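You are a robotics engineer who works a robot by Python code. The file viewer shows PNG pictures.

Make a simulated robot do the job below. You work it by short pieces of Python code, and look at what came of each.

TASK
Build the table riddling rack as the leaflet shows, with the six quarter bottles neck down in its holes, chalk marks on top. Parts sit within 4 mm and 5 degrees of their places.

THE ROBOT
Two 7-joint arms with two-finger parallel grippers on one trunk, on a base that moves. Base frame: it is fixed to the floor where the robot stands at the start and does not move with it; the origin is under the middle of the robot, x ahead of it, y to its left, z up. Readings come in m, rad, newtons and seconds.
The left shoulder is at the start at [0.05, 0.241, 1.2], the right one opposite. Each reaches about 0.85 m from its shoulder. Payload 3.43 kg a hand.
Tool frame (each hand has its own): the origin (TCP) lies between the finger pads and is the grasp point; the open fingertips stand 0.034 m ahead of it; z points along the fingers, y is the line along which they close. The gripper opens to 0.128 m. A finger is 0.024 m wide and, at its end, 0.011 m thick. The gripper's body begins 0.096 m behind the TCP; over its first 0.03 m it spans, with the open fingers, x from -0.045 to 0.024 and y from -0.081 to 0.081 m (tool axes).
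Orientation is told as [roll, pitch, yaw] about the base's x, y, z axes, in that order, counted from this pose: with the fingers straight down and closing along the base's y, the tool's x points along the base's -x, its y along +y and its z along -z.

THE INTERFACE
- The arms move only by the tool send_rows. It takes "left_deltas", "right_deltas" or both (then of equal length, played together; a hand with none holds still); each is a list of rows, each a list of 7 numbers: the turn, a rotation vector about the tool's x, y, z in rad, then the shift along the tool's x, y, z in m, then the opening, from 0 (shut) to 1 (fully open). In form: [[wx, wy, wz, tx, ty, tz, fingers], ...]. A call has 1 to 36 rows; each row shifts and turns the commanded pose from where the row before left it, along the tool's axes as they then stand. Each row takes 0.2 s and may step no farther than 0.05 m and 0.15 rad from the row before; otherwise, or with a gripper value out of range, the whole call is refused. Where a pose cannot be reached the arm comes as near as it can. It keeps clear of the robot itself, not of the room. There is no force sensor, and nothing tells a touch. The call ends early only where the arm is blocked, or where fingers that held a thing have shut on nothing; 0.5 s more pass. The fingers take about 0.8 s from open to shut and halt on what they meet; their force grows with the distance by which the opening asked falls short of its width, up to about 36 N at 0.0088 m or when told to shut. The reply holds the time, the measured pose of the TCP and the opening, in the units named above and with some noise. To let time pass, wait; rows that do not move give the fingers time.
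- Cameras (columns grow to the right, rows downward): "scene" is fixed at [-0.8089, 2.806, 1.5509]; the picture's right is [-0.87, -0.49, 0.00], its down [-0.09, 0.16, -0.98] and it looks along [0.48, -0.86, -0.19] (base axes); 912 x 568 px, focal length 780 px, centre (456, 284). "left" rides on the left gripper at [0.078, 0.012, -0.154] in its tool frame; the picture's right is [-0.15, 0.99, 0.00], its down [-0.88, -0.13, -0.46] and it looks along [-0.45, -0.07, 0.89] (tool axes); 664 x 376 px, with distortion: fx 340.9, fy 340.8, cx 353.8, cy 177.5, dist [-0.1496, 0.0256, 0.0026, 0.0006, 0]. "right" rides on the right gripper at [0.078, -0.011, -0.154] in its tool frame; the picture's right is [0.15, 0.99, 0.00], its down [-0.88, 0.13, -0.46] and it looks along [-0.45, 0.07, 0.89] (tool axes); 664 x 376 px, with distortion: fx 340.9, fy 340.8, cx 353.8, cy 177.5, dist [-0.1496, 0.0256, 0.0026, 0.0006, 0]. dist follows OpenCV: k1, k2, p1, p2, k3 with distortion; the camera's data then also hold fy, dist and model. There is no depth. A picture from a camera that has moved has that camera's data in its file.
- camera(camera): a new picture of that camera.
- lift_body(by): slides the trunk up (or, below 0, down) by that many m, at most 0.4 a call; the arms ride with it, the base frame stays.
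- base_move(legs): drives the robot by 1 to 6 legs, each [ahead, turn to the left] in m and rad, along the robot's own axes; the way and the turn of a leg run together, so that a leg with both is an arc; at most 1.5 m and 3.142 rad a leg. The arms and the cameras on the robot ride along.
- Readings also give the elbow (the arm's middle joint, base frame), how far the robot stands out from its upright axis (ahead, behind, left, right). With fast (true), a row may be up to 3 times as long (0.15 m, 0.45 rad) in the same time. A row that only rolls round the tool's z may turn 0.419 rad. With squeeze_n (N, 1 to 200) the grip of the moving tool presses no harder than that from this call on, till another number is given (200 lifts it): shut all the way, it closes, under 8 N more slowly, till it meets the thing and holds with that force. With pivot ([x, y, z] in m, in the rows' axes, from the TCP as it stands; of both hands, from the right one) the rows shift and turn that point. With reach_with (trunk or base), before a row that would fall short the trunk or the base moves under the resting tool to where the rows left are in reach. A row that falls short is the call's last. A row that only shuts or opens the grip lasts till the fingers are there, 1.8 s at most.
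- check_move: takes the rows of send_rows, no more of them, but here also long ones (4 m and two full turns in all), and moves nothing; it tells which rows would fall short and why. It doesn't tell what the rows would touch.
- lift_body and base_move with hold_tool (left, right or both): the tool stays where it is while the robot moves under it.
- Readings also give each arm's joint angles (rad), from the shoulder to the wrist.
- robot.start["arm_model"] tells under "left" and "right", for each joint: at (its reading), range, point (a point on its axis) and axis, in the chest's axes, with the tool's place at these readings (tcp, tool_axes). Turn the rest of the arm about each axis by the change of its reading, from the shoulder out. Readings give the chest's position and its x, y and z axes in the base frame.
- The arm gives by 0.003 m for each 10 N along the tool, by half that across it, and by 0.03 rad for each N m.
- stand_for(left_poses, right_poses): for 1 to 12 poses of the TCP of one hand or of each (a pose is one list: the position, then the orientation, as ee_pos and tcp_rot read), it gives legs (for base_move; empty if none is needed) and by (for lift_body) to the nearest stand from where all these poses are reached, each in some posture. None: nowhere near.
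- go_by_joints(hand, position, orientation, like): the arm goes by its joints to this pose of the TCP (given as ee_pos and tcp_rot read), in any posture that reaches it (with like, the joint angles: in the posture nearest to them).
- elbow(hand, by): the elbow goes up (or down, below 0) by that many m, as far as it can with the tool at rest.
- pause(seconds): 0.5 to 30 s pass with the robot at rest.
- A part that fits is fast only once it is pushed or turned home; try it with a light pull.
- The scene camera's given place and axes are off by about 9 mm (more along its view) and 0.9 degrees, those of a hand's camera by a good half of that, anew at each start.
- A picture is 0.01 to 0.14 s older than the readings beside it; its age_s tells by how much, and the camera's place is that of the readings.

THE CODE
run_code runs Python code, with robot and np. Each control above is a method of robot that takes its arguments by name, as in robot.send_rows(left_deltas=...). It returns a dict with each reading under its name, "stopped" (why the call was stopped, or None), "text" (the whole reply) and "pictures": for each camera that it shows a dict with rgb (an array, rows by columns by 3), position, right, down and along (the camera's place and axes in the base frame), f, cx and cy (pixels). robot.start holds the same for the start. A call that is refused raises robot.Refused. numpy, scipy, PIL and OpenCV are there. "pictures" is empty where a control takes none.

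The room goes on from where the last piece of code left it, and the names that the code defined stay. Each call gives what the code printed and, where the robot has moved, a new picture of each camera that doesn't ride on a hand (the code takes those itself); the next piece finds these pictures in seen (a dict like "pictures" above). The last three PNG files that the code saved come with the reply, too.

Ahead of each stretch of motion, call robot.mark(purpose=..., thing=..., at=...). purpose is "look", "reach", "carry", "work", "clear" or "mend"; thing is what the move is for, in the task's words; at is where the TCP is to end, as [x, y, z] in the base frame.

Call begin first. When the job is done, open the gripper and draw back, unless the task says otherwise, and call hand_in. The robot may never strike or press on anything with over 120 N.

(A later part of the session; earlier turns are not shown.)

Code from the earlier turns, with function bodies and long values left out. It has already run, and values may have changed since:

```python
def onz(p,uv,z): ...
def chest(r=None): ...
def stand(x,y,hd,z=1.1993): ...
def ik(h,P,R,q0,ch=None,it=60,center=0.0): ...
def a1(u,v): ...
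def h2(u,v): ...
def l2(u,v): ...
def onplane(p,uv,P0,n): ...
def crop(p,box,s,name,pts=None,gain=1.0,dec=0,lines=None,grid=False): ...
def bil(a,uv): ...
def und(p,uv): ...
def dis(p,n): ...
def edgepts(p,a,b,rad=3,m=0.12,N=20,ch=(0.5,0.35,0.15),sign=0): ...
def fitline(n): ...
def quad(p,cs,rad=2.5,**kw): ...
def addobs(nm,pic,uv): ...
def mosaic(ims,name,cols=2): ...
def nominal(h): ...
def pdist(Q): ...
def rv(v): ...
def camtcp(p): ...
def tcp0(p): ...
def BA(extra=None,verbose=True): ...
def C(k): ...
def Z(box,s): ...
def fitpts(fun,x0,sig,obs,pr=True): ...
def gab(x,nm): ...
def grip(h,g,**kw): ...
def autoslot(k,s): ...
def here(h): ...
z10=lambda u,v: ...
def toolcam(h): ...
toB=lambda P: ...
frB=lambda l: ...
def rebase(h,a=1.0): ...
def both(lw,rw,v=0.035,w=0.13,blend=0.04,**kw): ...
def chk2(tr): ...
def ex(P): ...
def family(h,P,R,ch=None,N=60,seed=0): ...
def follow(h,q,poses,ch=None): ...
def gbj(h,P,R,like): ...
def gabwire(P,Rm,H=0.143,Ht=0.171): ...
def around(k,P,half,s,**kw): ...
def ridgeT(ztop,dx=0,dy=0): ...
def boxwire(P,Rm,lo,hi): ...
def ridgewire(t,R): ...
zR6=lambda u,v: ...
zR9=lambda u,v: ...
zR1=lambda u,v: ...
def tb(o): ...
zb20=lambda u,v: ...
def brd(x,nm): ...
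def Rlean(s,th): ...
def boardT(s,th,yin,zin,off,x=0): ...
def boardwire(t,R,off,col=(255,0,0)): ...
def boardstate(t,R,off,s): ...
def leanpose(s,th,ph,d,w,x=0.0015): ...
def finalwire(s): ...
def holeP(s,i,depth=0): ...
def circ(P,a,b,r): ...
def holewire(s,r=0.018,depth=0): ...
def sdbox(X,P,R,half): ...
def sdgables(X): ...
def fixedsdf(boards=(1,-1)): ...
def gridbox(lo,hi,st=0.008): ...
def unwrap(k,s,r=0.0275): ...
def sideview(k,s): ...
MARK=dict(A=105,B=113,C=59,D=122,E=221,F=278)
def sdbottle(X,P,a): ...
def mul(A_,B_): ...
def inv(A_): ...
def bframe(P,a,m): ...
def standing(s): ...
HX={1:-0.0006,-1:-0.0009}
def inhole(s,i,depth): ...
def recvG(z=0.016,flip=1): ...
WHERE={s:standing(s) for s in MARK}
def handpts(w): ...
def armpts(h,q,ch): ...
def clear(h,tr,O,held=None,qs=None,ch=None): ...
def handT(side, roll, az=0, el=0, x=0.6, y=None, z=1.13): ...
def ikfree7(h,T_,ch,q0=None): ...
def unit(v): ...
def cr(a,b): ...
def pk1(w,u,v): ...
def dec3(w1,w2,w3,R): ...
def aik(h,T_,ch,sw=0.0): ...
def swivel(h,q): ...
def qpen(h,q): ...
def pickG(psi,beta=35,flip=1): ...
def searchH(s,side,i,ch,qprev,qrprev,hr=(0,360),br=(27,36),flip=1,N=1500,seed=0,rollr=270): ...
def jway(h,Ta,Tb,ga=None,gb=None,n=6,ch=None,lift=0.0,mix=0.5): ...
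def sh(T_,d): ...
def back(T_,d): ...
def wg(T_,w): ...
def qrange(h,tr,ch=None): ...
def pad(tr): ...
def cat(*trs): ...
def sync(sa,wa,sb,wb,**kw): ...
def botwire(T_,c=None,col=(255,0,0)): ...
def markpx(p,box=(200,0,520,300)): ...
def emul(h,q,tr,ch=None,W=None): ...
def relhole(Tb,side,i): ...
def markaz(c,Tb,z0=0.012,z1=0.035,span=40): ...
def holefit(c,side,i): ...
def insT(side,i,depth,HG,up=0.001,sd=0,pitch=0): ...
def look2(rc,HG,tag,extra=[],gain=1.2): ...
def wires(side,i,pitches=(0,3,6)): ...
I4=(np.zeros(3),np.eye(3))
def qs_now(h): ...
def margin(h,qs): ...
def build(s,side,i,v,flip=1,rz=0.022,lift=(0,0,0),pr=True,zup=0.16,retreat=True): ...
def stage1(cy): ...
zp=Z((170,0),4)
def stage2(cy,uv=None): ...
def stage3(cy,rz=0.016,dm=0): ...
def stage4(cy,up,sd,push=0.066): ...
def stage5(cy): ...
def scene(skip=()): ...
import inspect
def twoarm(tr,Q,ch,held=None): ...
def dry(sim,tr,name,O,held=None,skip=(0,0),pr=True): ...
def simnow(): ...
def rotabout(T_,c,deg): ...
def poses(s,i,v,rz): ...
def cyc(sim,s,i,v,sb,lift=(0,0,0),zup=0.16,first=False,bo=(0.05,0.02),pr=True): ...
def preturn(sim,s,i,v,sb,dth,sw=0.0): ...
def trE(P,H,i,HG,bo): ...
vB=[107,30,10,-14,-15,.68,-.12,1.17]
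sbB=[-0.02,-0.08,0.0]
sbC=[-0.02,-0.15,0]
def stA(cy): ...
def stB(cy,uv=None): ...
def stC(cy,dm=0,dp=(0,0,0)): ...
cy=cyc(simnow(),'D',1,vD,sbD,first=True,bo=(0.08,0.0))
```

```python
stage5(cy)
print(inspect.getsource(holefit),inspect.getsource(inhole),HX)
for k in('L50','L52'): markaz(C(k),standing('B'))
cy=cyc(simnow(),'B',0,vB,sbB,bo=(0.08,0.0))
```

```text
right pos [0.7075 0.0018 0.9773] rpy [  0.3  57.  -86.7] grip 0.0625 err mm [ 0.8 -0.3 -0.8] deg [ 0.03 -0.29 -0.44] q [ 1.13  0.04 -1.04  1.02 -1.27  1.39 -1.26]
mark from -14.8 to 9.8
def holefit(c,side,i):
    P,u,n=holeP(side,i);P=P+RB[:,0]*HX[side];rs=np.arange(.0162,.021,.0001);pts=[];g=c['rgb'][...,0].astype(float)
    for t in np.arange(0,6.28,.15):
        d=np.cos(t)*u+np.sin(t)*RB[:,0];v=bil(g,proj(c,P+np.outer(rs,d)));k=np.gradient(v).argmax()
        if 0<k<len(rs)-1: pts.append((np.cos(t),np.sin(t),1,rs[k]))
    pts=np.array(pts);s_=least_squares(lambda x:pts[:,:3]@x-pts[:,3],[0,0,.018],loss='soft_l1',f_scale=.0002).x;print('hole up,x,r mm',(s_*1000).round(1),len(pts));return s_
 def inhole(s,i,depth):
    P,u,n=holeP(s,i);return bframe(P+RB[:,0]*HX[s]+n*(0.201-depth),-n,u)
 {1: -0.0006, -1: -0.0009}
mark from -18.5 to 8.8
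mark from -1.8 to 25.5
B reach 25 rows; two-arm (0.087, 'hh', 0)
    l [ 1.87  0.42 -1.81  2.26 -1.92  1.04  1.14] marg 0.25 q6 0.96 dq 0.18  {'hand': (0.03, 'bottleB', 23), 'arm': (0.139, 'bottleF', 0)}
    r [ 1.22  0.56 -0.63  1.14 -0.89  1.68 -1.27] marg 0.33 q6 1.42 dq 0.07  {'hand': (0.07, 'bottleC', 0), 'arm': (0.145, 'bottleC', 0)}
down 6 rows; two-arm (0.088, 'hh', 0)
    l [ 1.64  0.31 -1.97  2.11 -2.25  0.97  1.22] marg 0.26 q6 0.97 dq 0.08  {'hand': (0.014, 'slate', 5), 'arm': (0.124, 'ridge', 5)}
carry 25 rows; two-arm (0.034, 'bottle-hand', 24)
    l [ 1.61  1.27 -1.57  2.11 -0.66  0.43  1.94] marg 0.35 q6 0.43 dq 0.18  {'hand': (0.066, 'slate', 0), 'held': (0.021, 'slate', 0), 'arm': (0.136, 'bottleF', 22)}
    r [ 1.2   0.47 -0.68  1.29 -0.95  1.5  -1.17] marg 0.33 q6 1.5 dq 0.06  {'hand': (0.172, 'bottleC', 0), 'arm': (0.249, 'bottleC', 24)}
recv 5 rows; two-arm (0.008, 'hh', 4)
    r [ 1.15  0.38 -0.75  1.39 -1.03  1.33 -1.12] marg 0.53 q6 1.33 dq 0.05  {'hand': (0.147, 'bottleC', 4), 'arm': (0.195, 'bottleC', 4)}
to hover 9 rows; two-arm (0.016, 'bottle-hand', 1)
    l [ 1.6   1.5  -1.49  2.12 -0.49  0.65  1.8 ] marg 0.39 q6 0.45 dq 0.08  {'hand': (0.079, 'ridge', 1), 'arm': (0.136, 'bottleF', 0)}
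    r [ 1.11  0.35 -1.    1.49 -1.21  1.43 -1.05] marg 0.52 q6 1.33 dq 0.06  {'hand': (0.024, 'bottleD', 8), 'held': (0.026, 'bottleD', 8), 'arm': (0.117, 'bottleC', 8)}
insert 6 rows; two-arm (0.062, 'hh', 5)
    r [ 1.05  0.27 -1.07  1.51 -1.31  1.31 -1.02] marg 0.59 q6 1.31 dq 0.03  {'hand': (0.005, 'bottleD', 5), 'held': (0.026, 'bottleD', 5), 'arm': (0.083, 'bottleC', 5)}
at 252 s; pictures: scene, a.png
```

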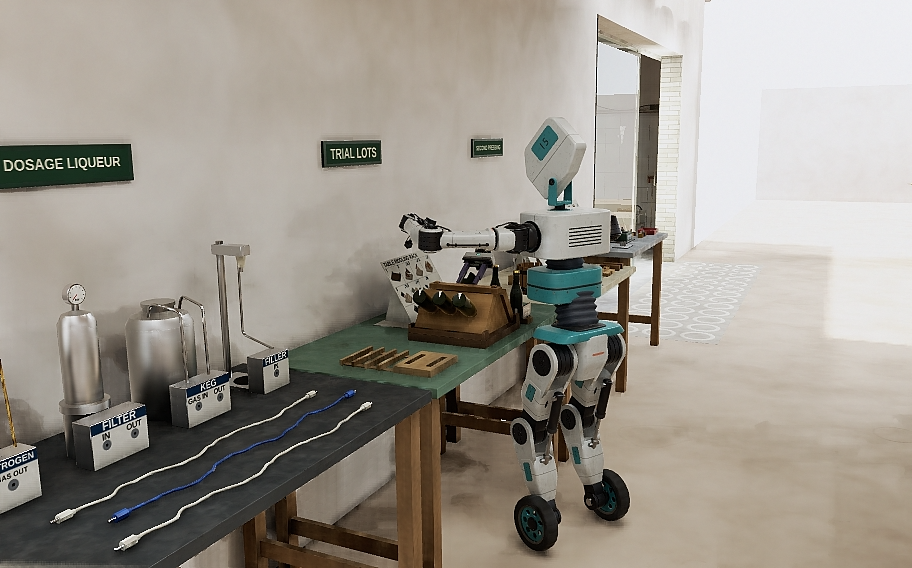

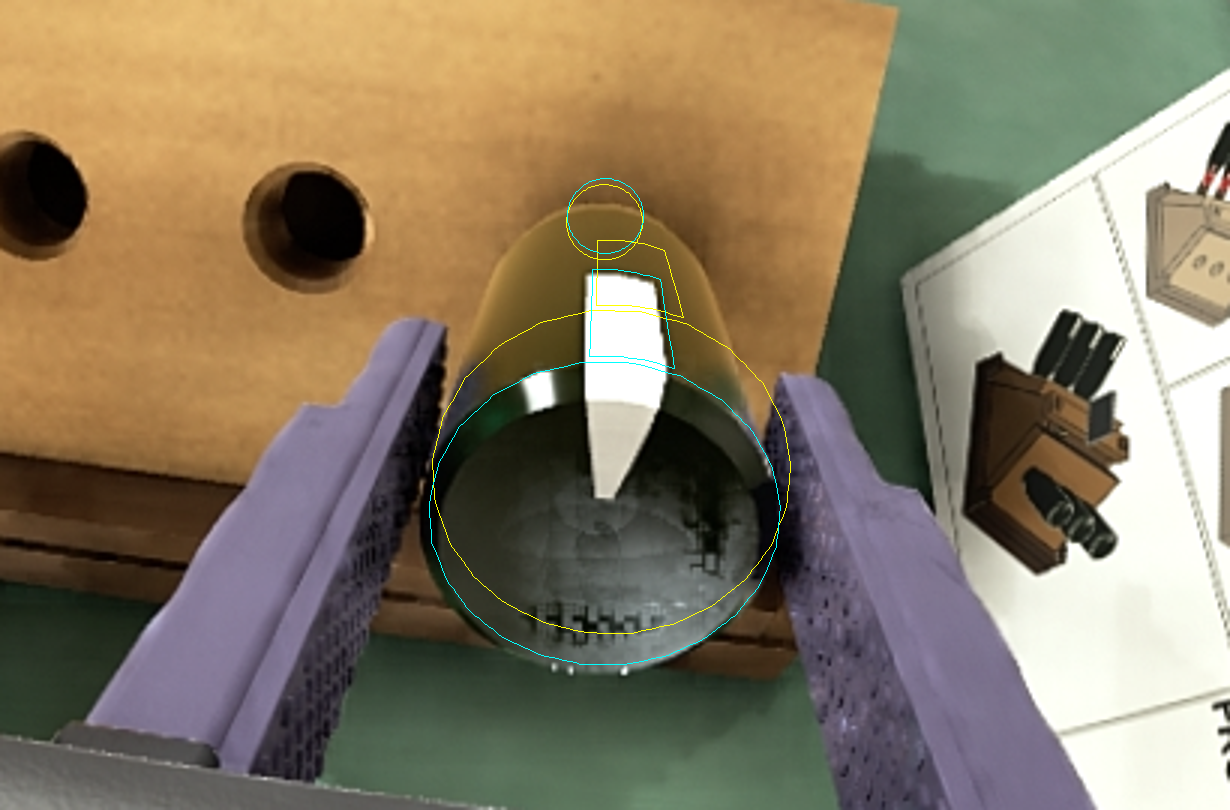

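```python
for k in('D1a','D2a','D5'):
    for i in(0,-1): holefit(C(k),-1,i)
HX[-1]=-0.0018;WHERE['D']=insT(-1,1,0.0595,I4,0.0005,0,2.7)
MARK['B']=111;WHERE['B']=standing('B')
cy=cyc(simnow(),'B',0,vB,sbB,bo=(0.08,0.0),pr=False)
print(stA(cy))
c=C('BpreR');crop(c,(0,0,664,376),2.5,'b.png',lines=botwire(WHERE['D'],c)+holewire(-1),gain=1.2)
```

```text
hole up,x,r mm [-0.3 -1.  18.3] 36
hole up,x,r mm [-0.1 -1.2 18.2] 31
hole up,x,r mm [-0.3 -0.6 18.2] 33
hole up,x,r mm [-0.4 -1.3 18. ] 33
hole up,x,r mm [-0.6 -1.7 18.3] 41
hole up,x,r mm [-0.4 -2.1 18.2] 34
31 every row is in reach
right pos [ 0.6493 -0.2606  1.1848] rpy [ 33.7  71.9 -65.3] grip 0.0848 err mm [ 0.6  0.2 -1.8] deg [-0.02 -0.28  0.18] q [ 1.21  0.57 -0.64  1.14 -0.89  1.68 -1.29]
left pos [ 0.5486 -0.1091  0.9985] rpy [  0.1  30.1 106.9] grip 0.085 err mm [0.2 2.  1.8] deg [-0.11  0.07 -0.14] q [ 1.87  0.42 -1.82  2.27 -1.93  1.03  1.15]
[0.6791, 0.2477, 1.2823] [0.3407, -0.423, 1.1183]
mark from -12.8 to 13.2
True
at 258 s; pictures: scene, a.png, b.png
```

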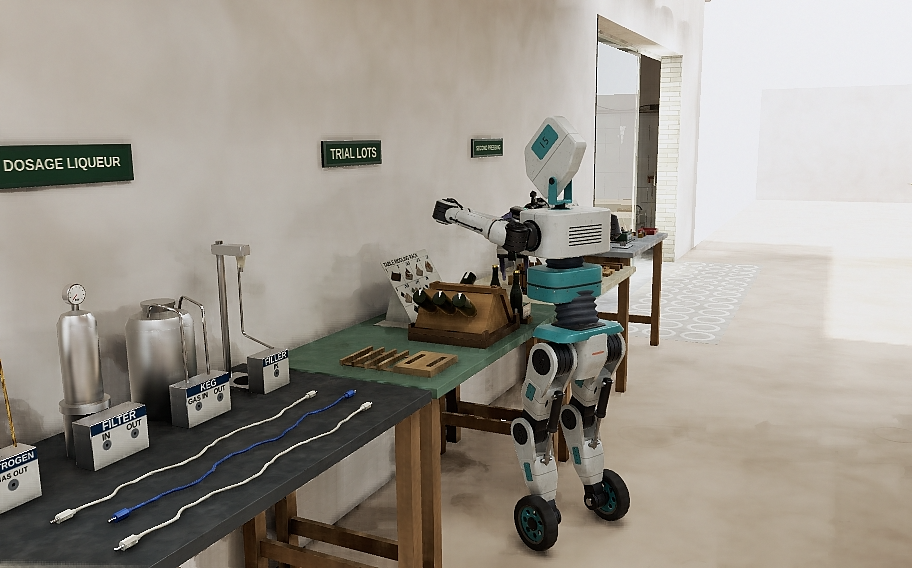

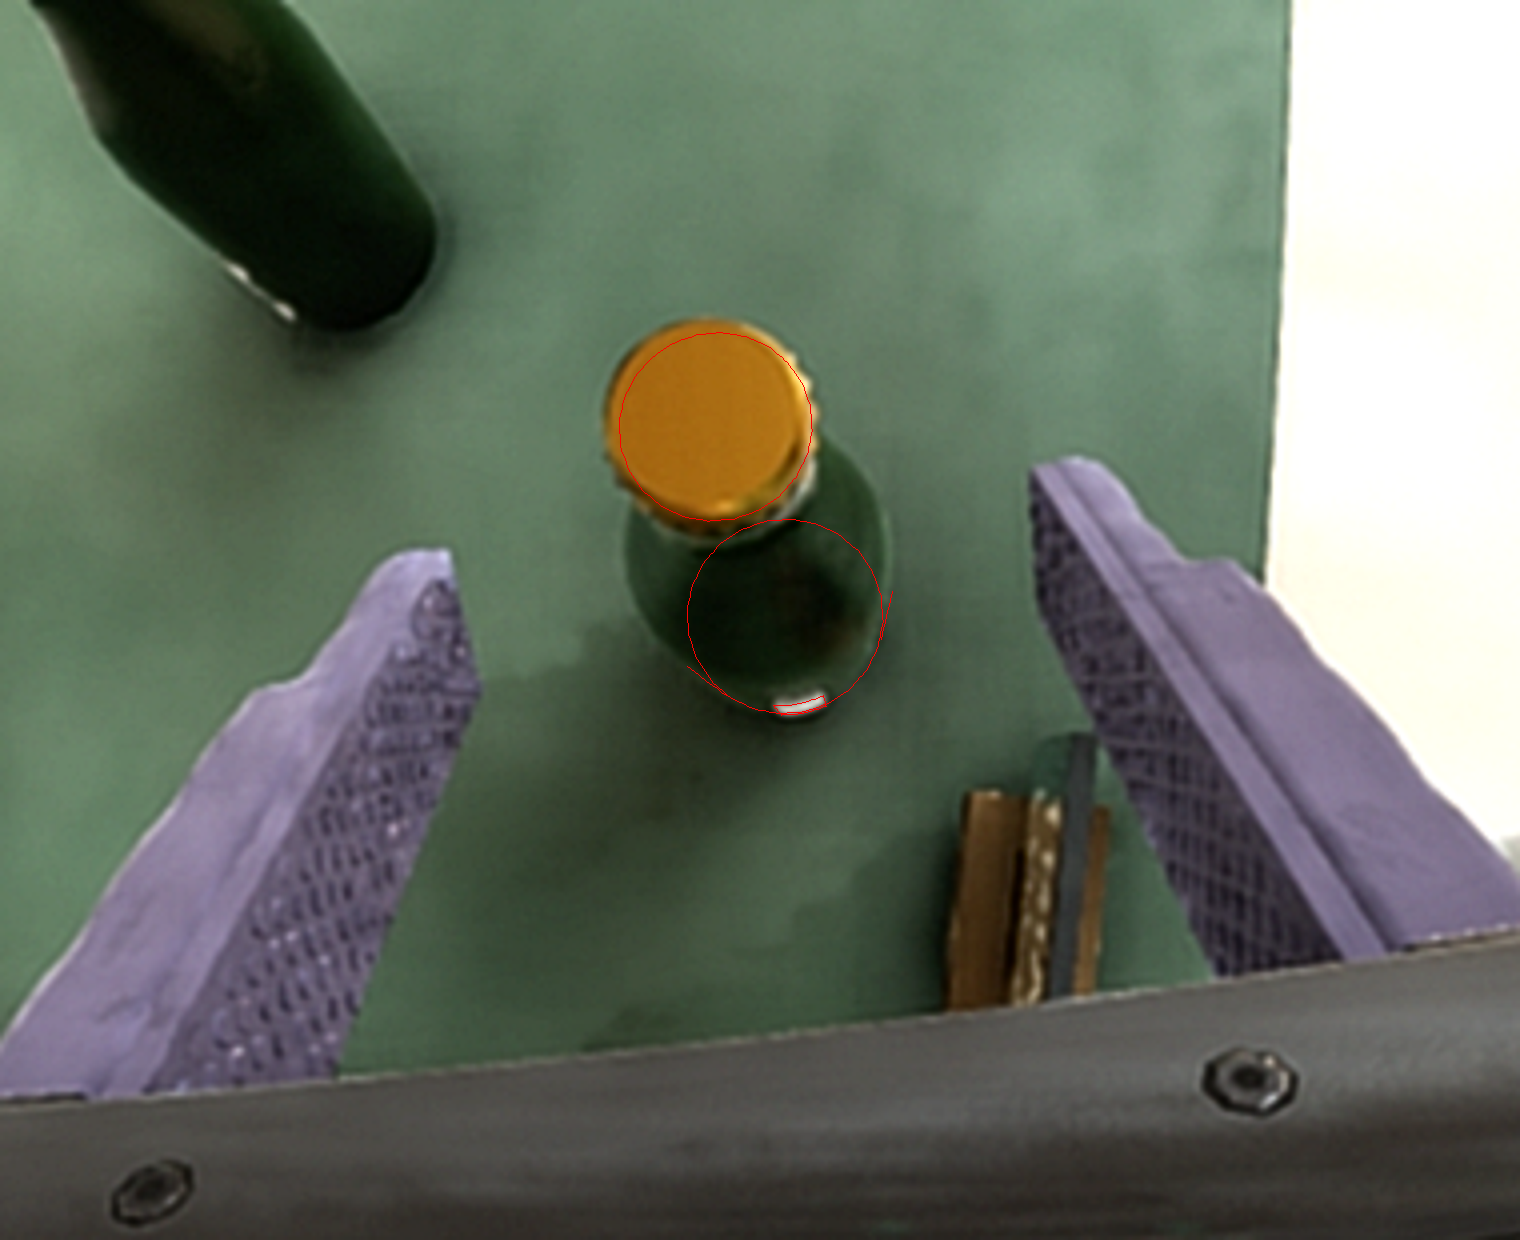

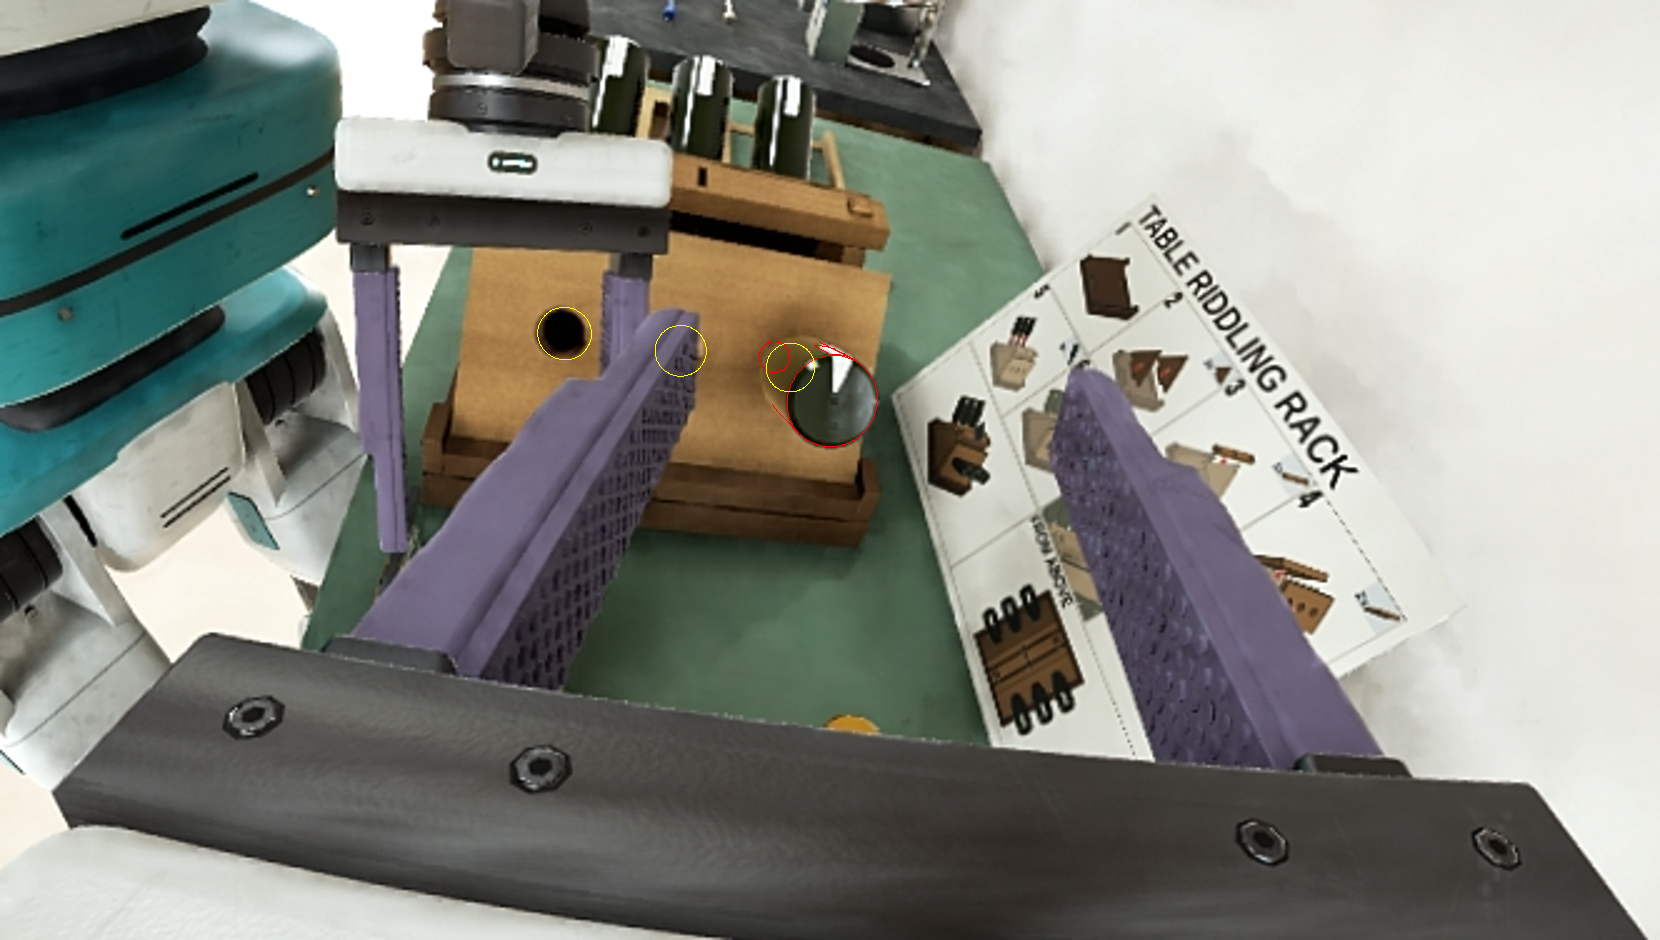

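```python
c=C('Bpre');print('slate top',onz(c,zp(1083,735),0.875),onz(c,zp(1061,995),0.875))
print(stB(cy,(709,419)))
```

```text
slate top [ 0.4847 -0.1172  0.875 ] [ 0.4803 -0.0612  0.875 ]
[ 0.5584 -0.1415  1.0009]
left pos [ 0.5569 -0.1328  0.8936] rpy [  0.2  29.7 106.9] grip 0.0719 err mm [0.3 3.  0.2] deg [ 0.26  0.24 -0.23] q [ 1.62  0.31 -1.97  2.1  -2.25  0.96  1.21]
left pos [ 0.5566 -0.1331  0.8939] rpy [ -0.3  29.7 106.7] grip 0.0539 err mm [-0.   2.7  0.5] deg [ 0.34 -0.21 -0.14] q [ 1.63  0.3  -1.98  2.1  -2.25  0.97  1.22]
grasp offset [ 0.0017 -0.0001  0.0008]
26 every row is in reach
left pos [ 0.6957 -0.0294  1.1484] rpy [  43.7  -70.1 -138.9] grip 0.0539 err mm [ 0.4  0.2 -3.1] deg [ 0.07 -0.08 -0.13] q [ 1.56  1.26 -1.53  2.09 -0.65  0.46  1.95]
right pos [ 0.6698 -0.1803  1.1848] rpy [ 33.6  71.9 -65.5] grip 0.0848 err mm [ 1.1  0.5 -1.8] deg [-0.04 -0.23  0.17] q [ 1.18  0.48 -0.68  1.29 -0.95  1.5  -1.19]
[0.6022, 0.4804, 1.2014]
mark from -7.8 to 18.0
True
at 266 s; pictures: scene, a.png
```

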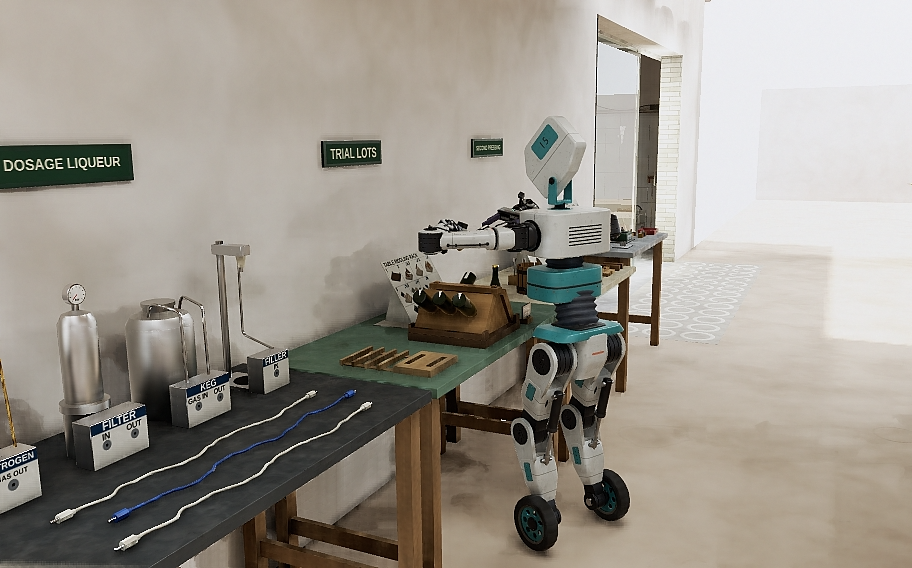

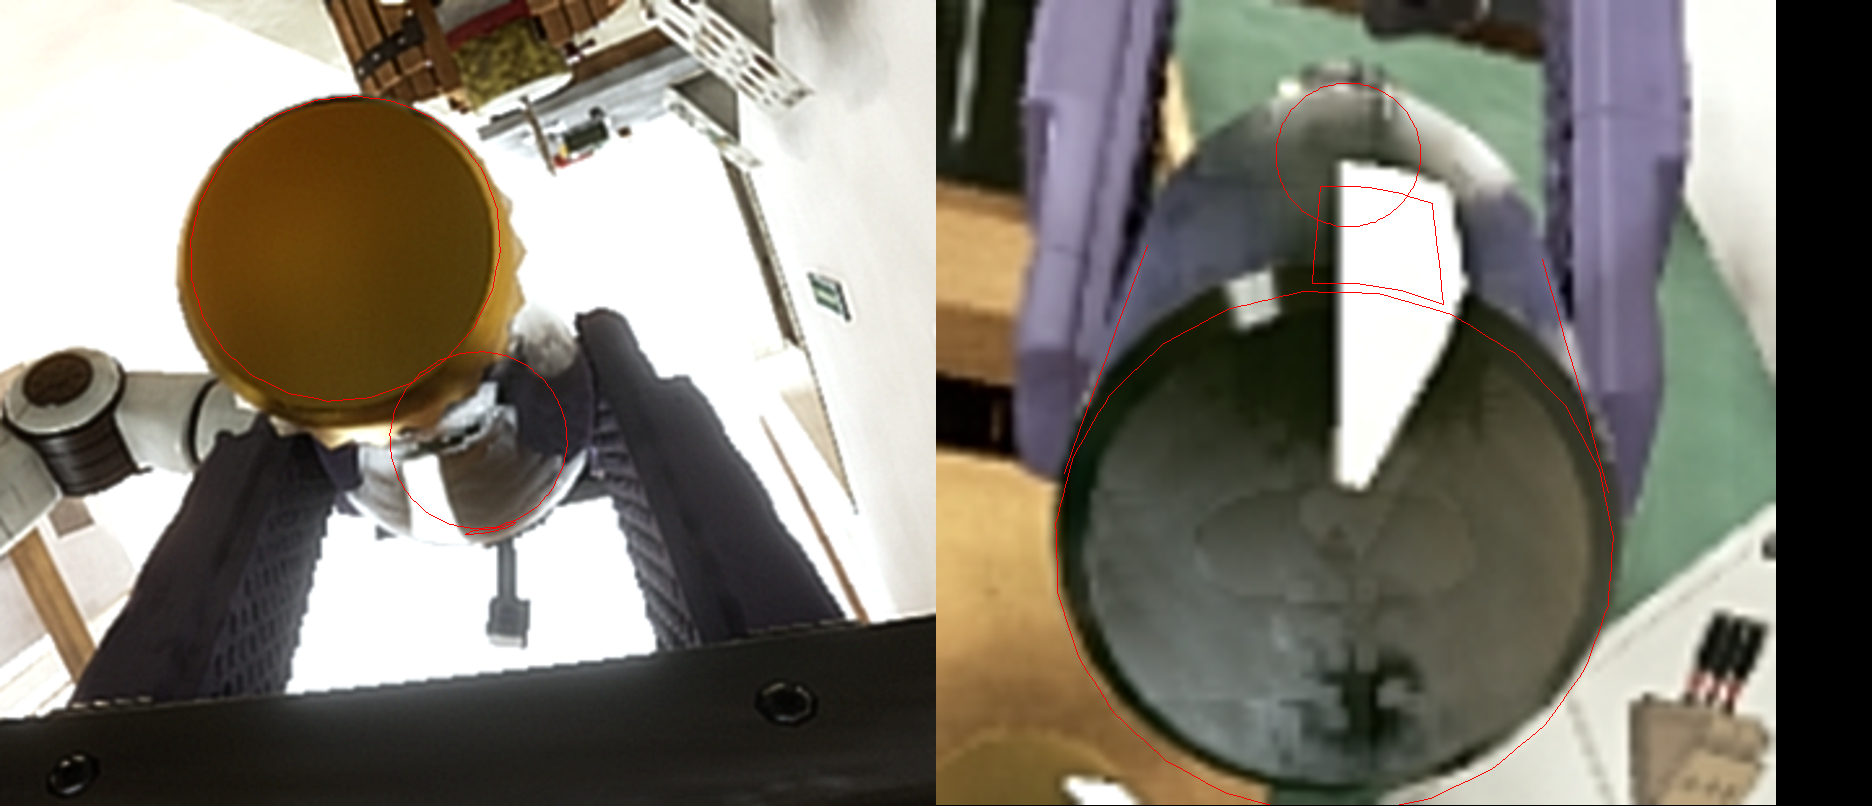

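```python
print(stC(cy,4.2,(0.0019,0,0)))
```

```text
right pos [ 0.6846 -0.1053  1.1636] rpy [ 22.3  74.1 -77.9] grip 0.0691 err mm [ 1.   0.5 -0.3] deg [ 0.11 -0.32 -0.23] q [ 1.14  0.39 -0.76  1.4  -1.03  1.32 -1.07]
recv err [-0.0001  0.0009  0.001 ]
right pos [ 0.6836 -0.1054  1.1637] rpy [ 22.2  74.1 -77.8] grip 0.0547 err mm [-0.   0.4 -0.2] deg [ 0.1  -0.29 -0.01] q [ 1.14  0.39 -0.76  1.4  -1.02  1.32 -1.07]
HG [ 0.0004 -0.0007 -0.0167] [ 0.1833 -0.1036 -3.9592]
left pos [ 0.6962 -0.0277  1.1512] rpy [  43.7  -70.  -138.9] grip 0.0849 err mm [ 0.9  1.9 -0.3] deg [ 0.14 -0.17 -0.07] q [ 1.57  1.26 -1.53  2.09 -0.65  0.46  1.96]
mark from -12.8 to 12.0
9 every row is in reach
left pos [0.7015 0.0457 1.1687] rpy [  43.5  -70.  -138.8] grip 0.0849 err mm [ 1.6 -2.2 -2.3] deg [ 0.2  -0.11 -0.23] q [ 1.54  1.48 -1.44  2.09 -0.49  0.67  1.82]
right pos [ 0.6306 -0.0551  1.0279] rpy [ -0.1  55.1 -86.8] grip 0.0547 err mm [0.9 0.7 3.5] deg [ 0.08 -0.27 -0.02] q [ 1.1   0.36 -1.    1.51 -1.22  1.42 -1.04]
tip up,side,depth mm [ 4.6  0.4 -9.7] rot [-0.16  0.07 -0.21]
mark from -12.2 to 12.5
True
at 272 s; pictures: scene, a.png, b.png
```

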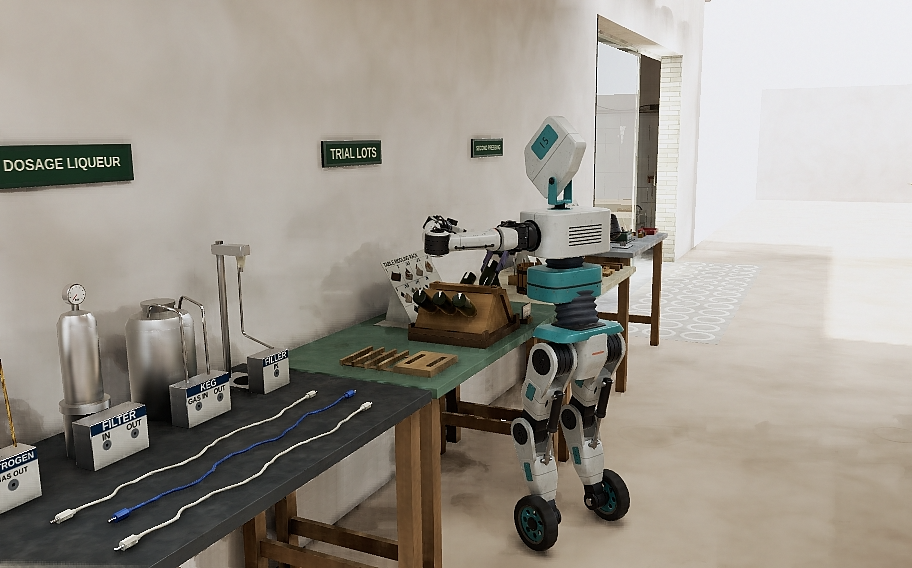

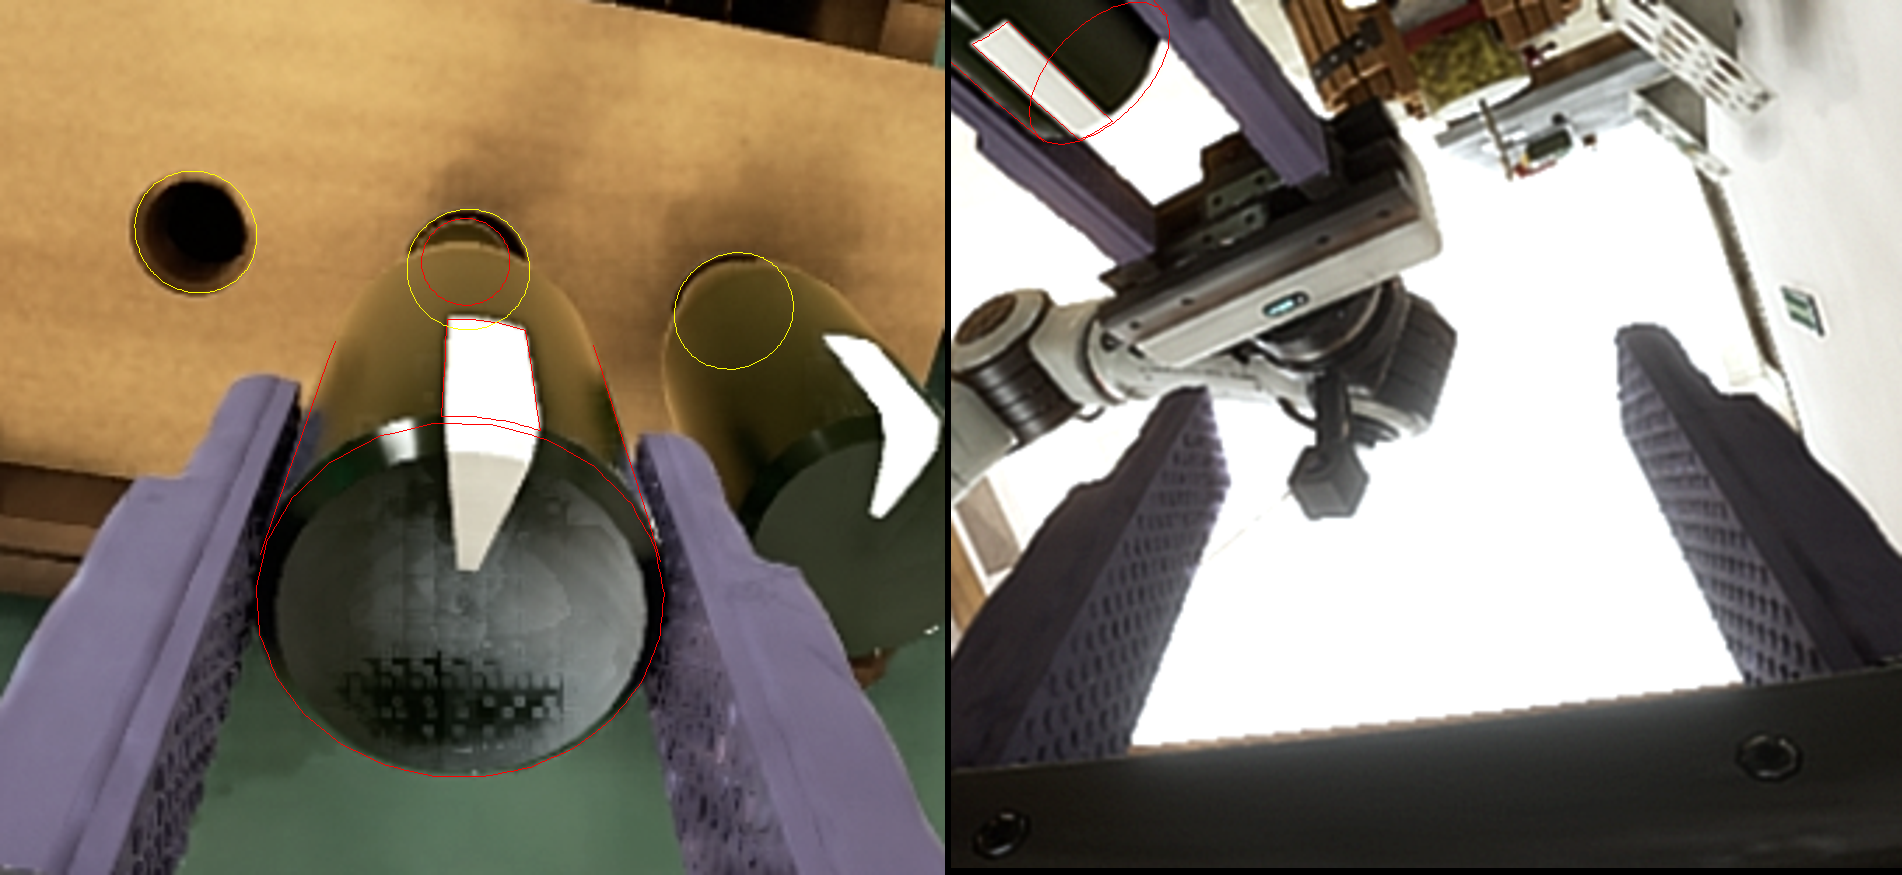

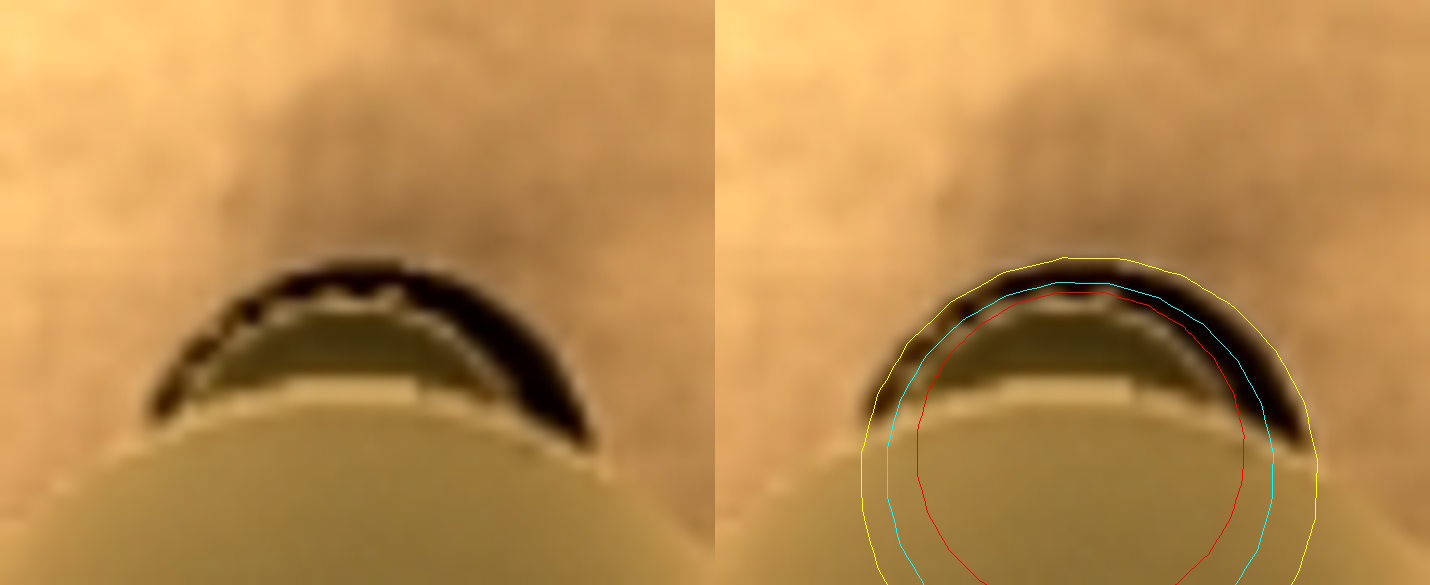

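```python
print(stage4(cy,-0.0035,0.0013,push=0.0665))
```

```text
tip up,side,depth mm [-0.5  2.5 11.3] rot [-0.19  0.08 -0.2 ]
right pos [ 0.6281 -0.0004  0.9848] rpy [ -0.2  55.1 -86.7] grip 0.0547 err mm [ 0.6 -2.8  7.2] deg [ 0.07 -0.17  0.24] q [ 1.03  0.27 -1.08  1.5  -1.31  1.31 -1.03]
tip up,side,depth mm [ 0.5  1.6 60.3] rot [ 0.08  0.1  -0.25]
True
at 275 s; pictures: scene, a.png
```

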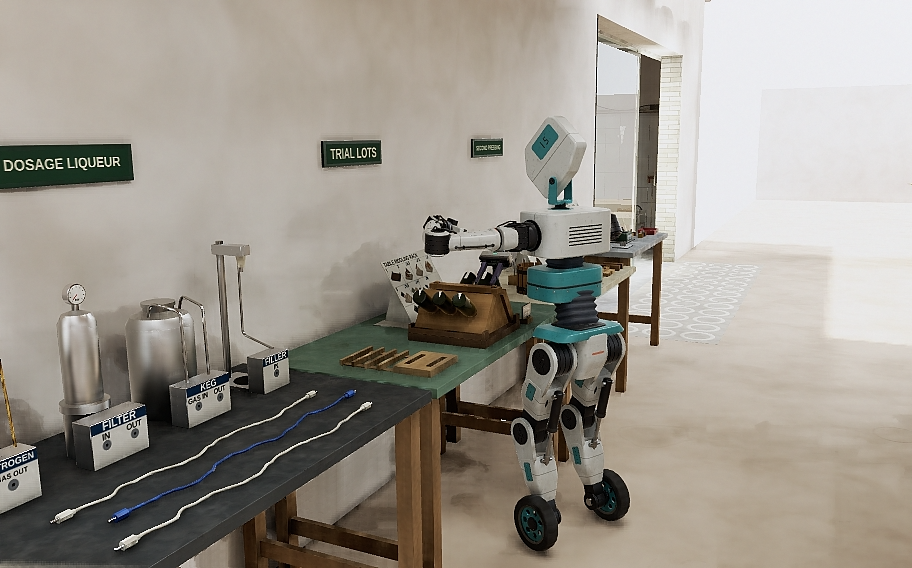

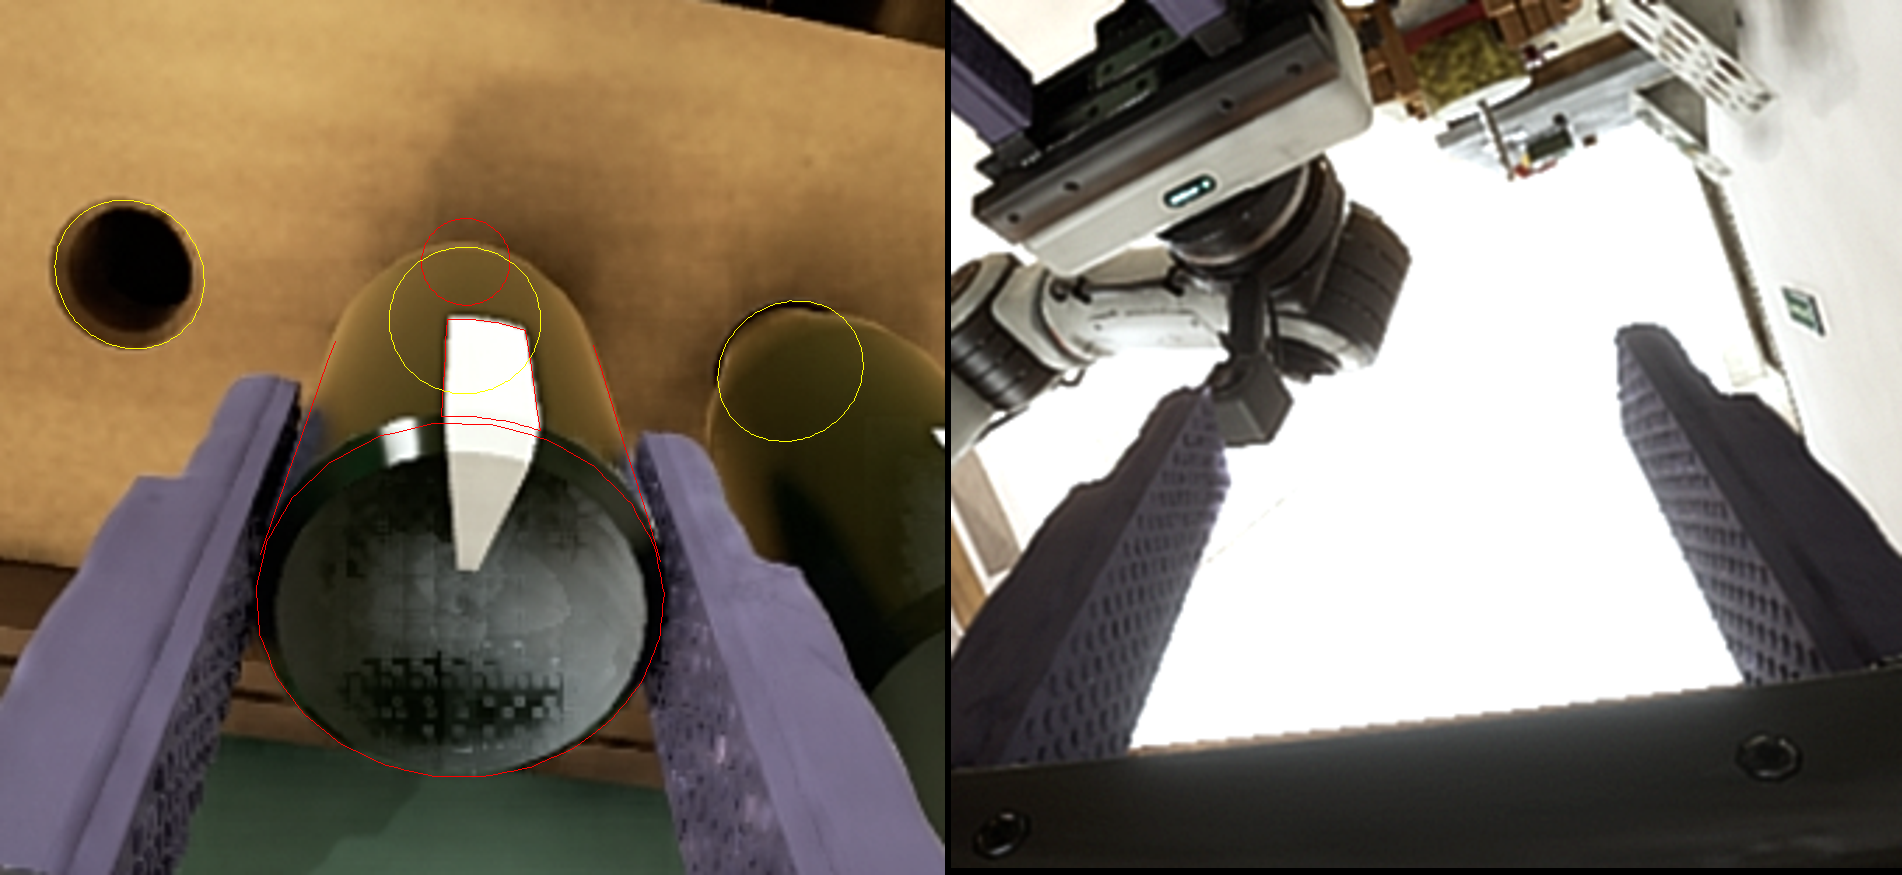

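```python
cy['up']=-0.0028;cy['sd']=0.0008
stage5(cy);WHERE['B']=insT(-1,0,0.060,I4,0.0005,0,2.7)
WHERE['C']=standing('C');vC=[90,30,33,-25,-18,.60,-.11,1.18]
cy=cyc(simnow(),'C',-1,vC,sbC,bo=(0.08,0.0))
```

```text
right pos [0.629  0.     0.9782] rpy [ -0.9  57.5 -87.7] grip 0.0626 err mm [1.9 0.7 3.4] deg [ 0.46  0.2  -0.16] q [ 1.    0.27 -1.06  1.49 -1.29  1.3  -1.07]
mark from -7.0 to 18.2
C reach 27 rows; two-arm (0.082, 'hh', 0)
    l [ 1.59  0.35 -1.6   1.5  -1.55  1.03  0.01] marg 0.41 q6 0.67 dq 0.11  {'hand': (0.03, 'bottleC', 25), 'arm': (0.141, 'bottleD', 26)}
    r [ 1.    0.93 -0.45  1.52 -0.81  1.58 -1.52] marg 0.43 q6 1.32 dq 0.08  {'hand': (0.08, 'bottleC', 0), 'arm': (0.174, 'bottleC', 0)}
down 6 rows; two-arm (0.096, 'hh', 0)
    l [ 1.42  0.24 -1.68  1.34 -1.66  0.87 -0.03] marg 0.65 q6 0.87 dq 0.04  {'hand': (0.058, 'table', 5), 'arm': (0.055, 'bottleD', 5)}
carry 27 rows; two-arm (0.034, 'bottle-hand', 26)
    l [ 1.43  1.21 -1.39  2.05 -0.42  0.73  1.93] marg 0.47 q6 0.73 dq 0.09  {'hand': (0.084, 'ridge', 24), 'held': (0.082, 'table', 0), 'arm': (0.123, 'bottleD', 0)}
    r [ 1.02  0.81 -0.58  1.9  -0.98  1.21 -1.24] marg 0.43 q6 1.21 dq 0.07  {'hand': (0.201, 'bottleB', 26), 'arm': (0.304, 'table', 26)}
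recv 5 rows; two-arm (0.012, 'hh', 4)
    r [ 1.04  0.66 -0.72  1.95 -1.17  1.07 -1.14] marg 0.57 q6 1.07 dq 0.06  {'hand': (0.139, 'bottleB', 4), 'arm': (0.273, 'table', 4)}
to hover 11 rows; two-arm (0.016, 'bottle-hand', 1)
    l [ 1.43  1.37 -1.34  1.96 -0.31  0.98  1.84] marg 0.47 q6 0.76 dq 0.08  {'hand': (0.084, 'ridge', 0), 'arm': (0.13, 'bottleF', 0)}
    r [ 1.03  0.58 -1.02  1.86 -1.18  1.32 -0.95] marg 0.57 q6 1.07 dq 0.06  {'hand': (0.023, 'bottleB', 10), 'held': (0.019, 'bottleB', 6), 'arm': (0.243, 'bottleB', 10)}
insert 6 rows; two-arm (0.085, 'hh', 5)
    r [ 0.97  0.48 -1.12  1.88 -1.32  1.2  -0.89] marg 0.64 q6 1.2 dq 0.03  {'hand': (0.005, 'bottleB', 5), 'held': (0.018, 'gables', 4), 'arm': (0.175, 'bottleB', 5)}
at 278 s; pictures: scene, a.png
```

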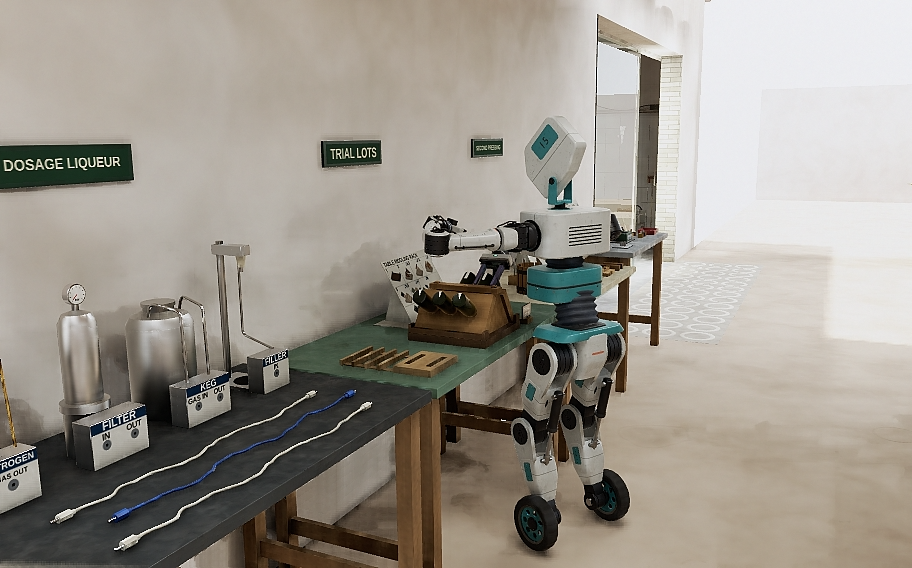

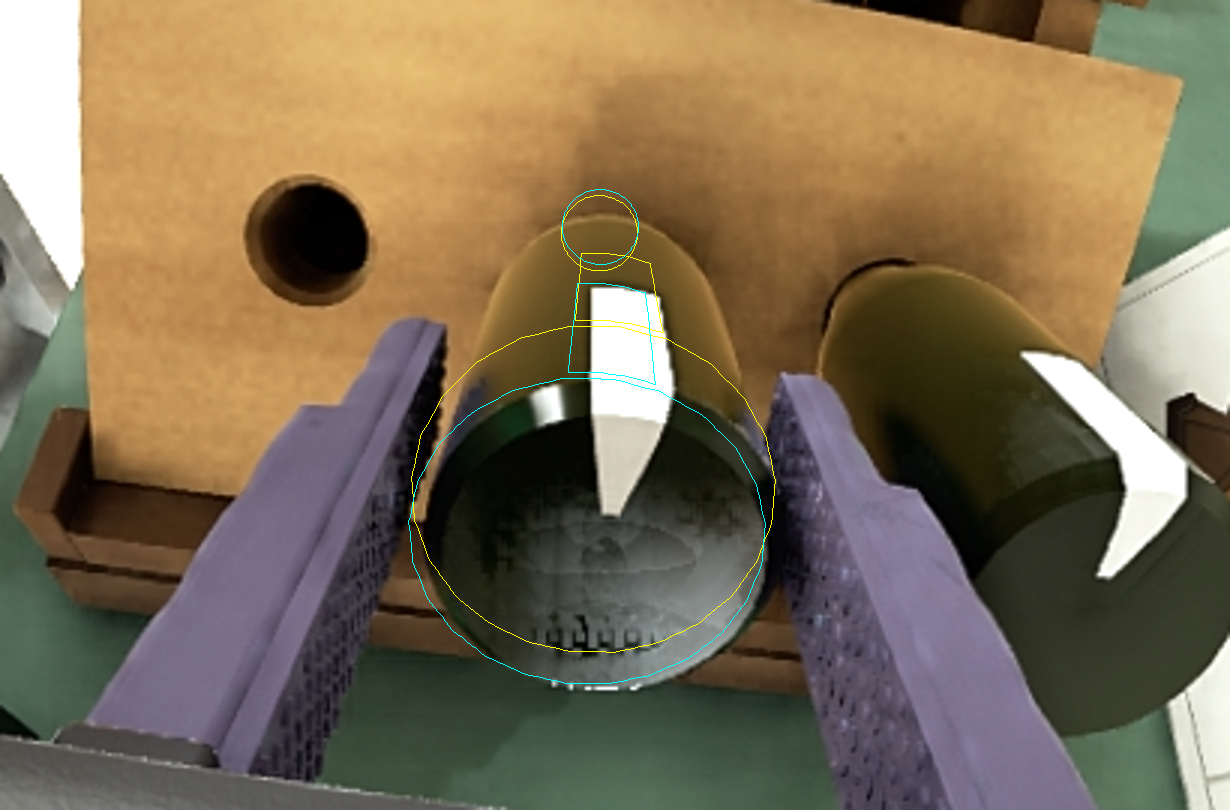

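```python
holefit(C('B5'),-1,-1);holefit(C('B2a'),-1,-1);HX[-1]=-0.0013
cy=cyc(simnow(),'C',-1,vC,sbC,bo=(0.08,0.0),pr=False)
print(stA(cy))
c=C('CpreR');crop(c,(0,0,664,376),2.5,'b.png',lines=botwire(WHERE['D'],c)+botwire(WHERE['B'],c)+holewire(-1),gain=1.2)
```

```text
hole up,x,r mm [-0.5  0.2 17.4] 40
hole up,x,r mm [-0.5  0.  17.6] 39
33 every row is in reach
right pos [ 0.5574 -0.3162  1.1981] rpy [ 59.6  53.1 -46.5] grip 0.0837 err mm [-0.3  0.4 -1.7] deg [ 0.28 -0.07  0.18] q [ 1.    0.92 -0.44  1.52 -0.81  1.58 -1.52]
left pos [ 0.7003 -0.1982  0.9964] rpy [-0.2 30.1 89.7] grip 0.0849 err mm [-0.7 -0.2 -0.3] deg [-0.08 -0.15 -0.19] q [ 1.61  0.35 -1.62  1.51 -1.54  1.01  0.01]
[0.6845, 0.2223, 1.21] [0.2324, -0.4652, 1.1094]
mark from -8.5 to 13.2
True
at 284 s; pictures: scene, a.png, b.png
```

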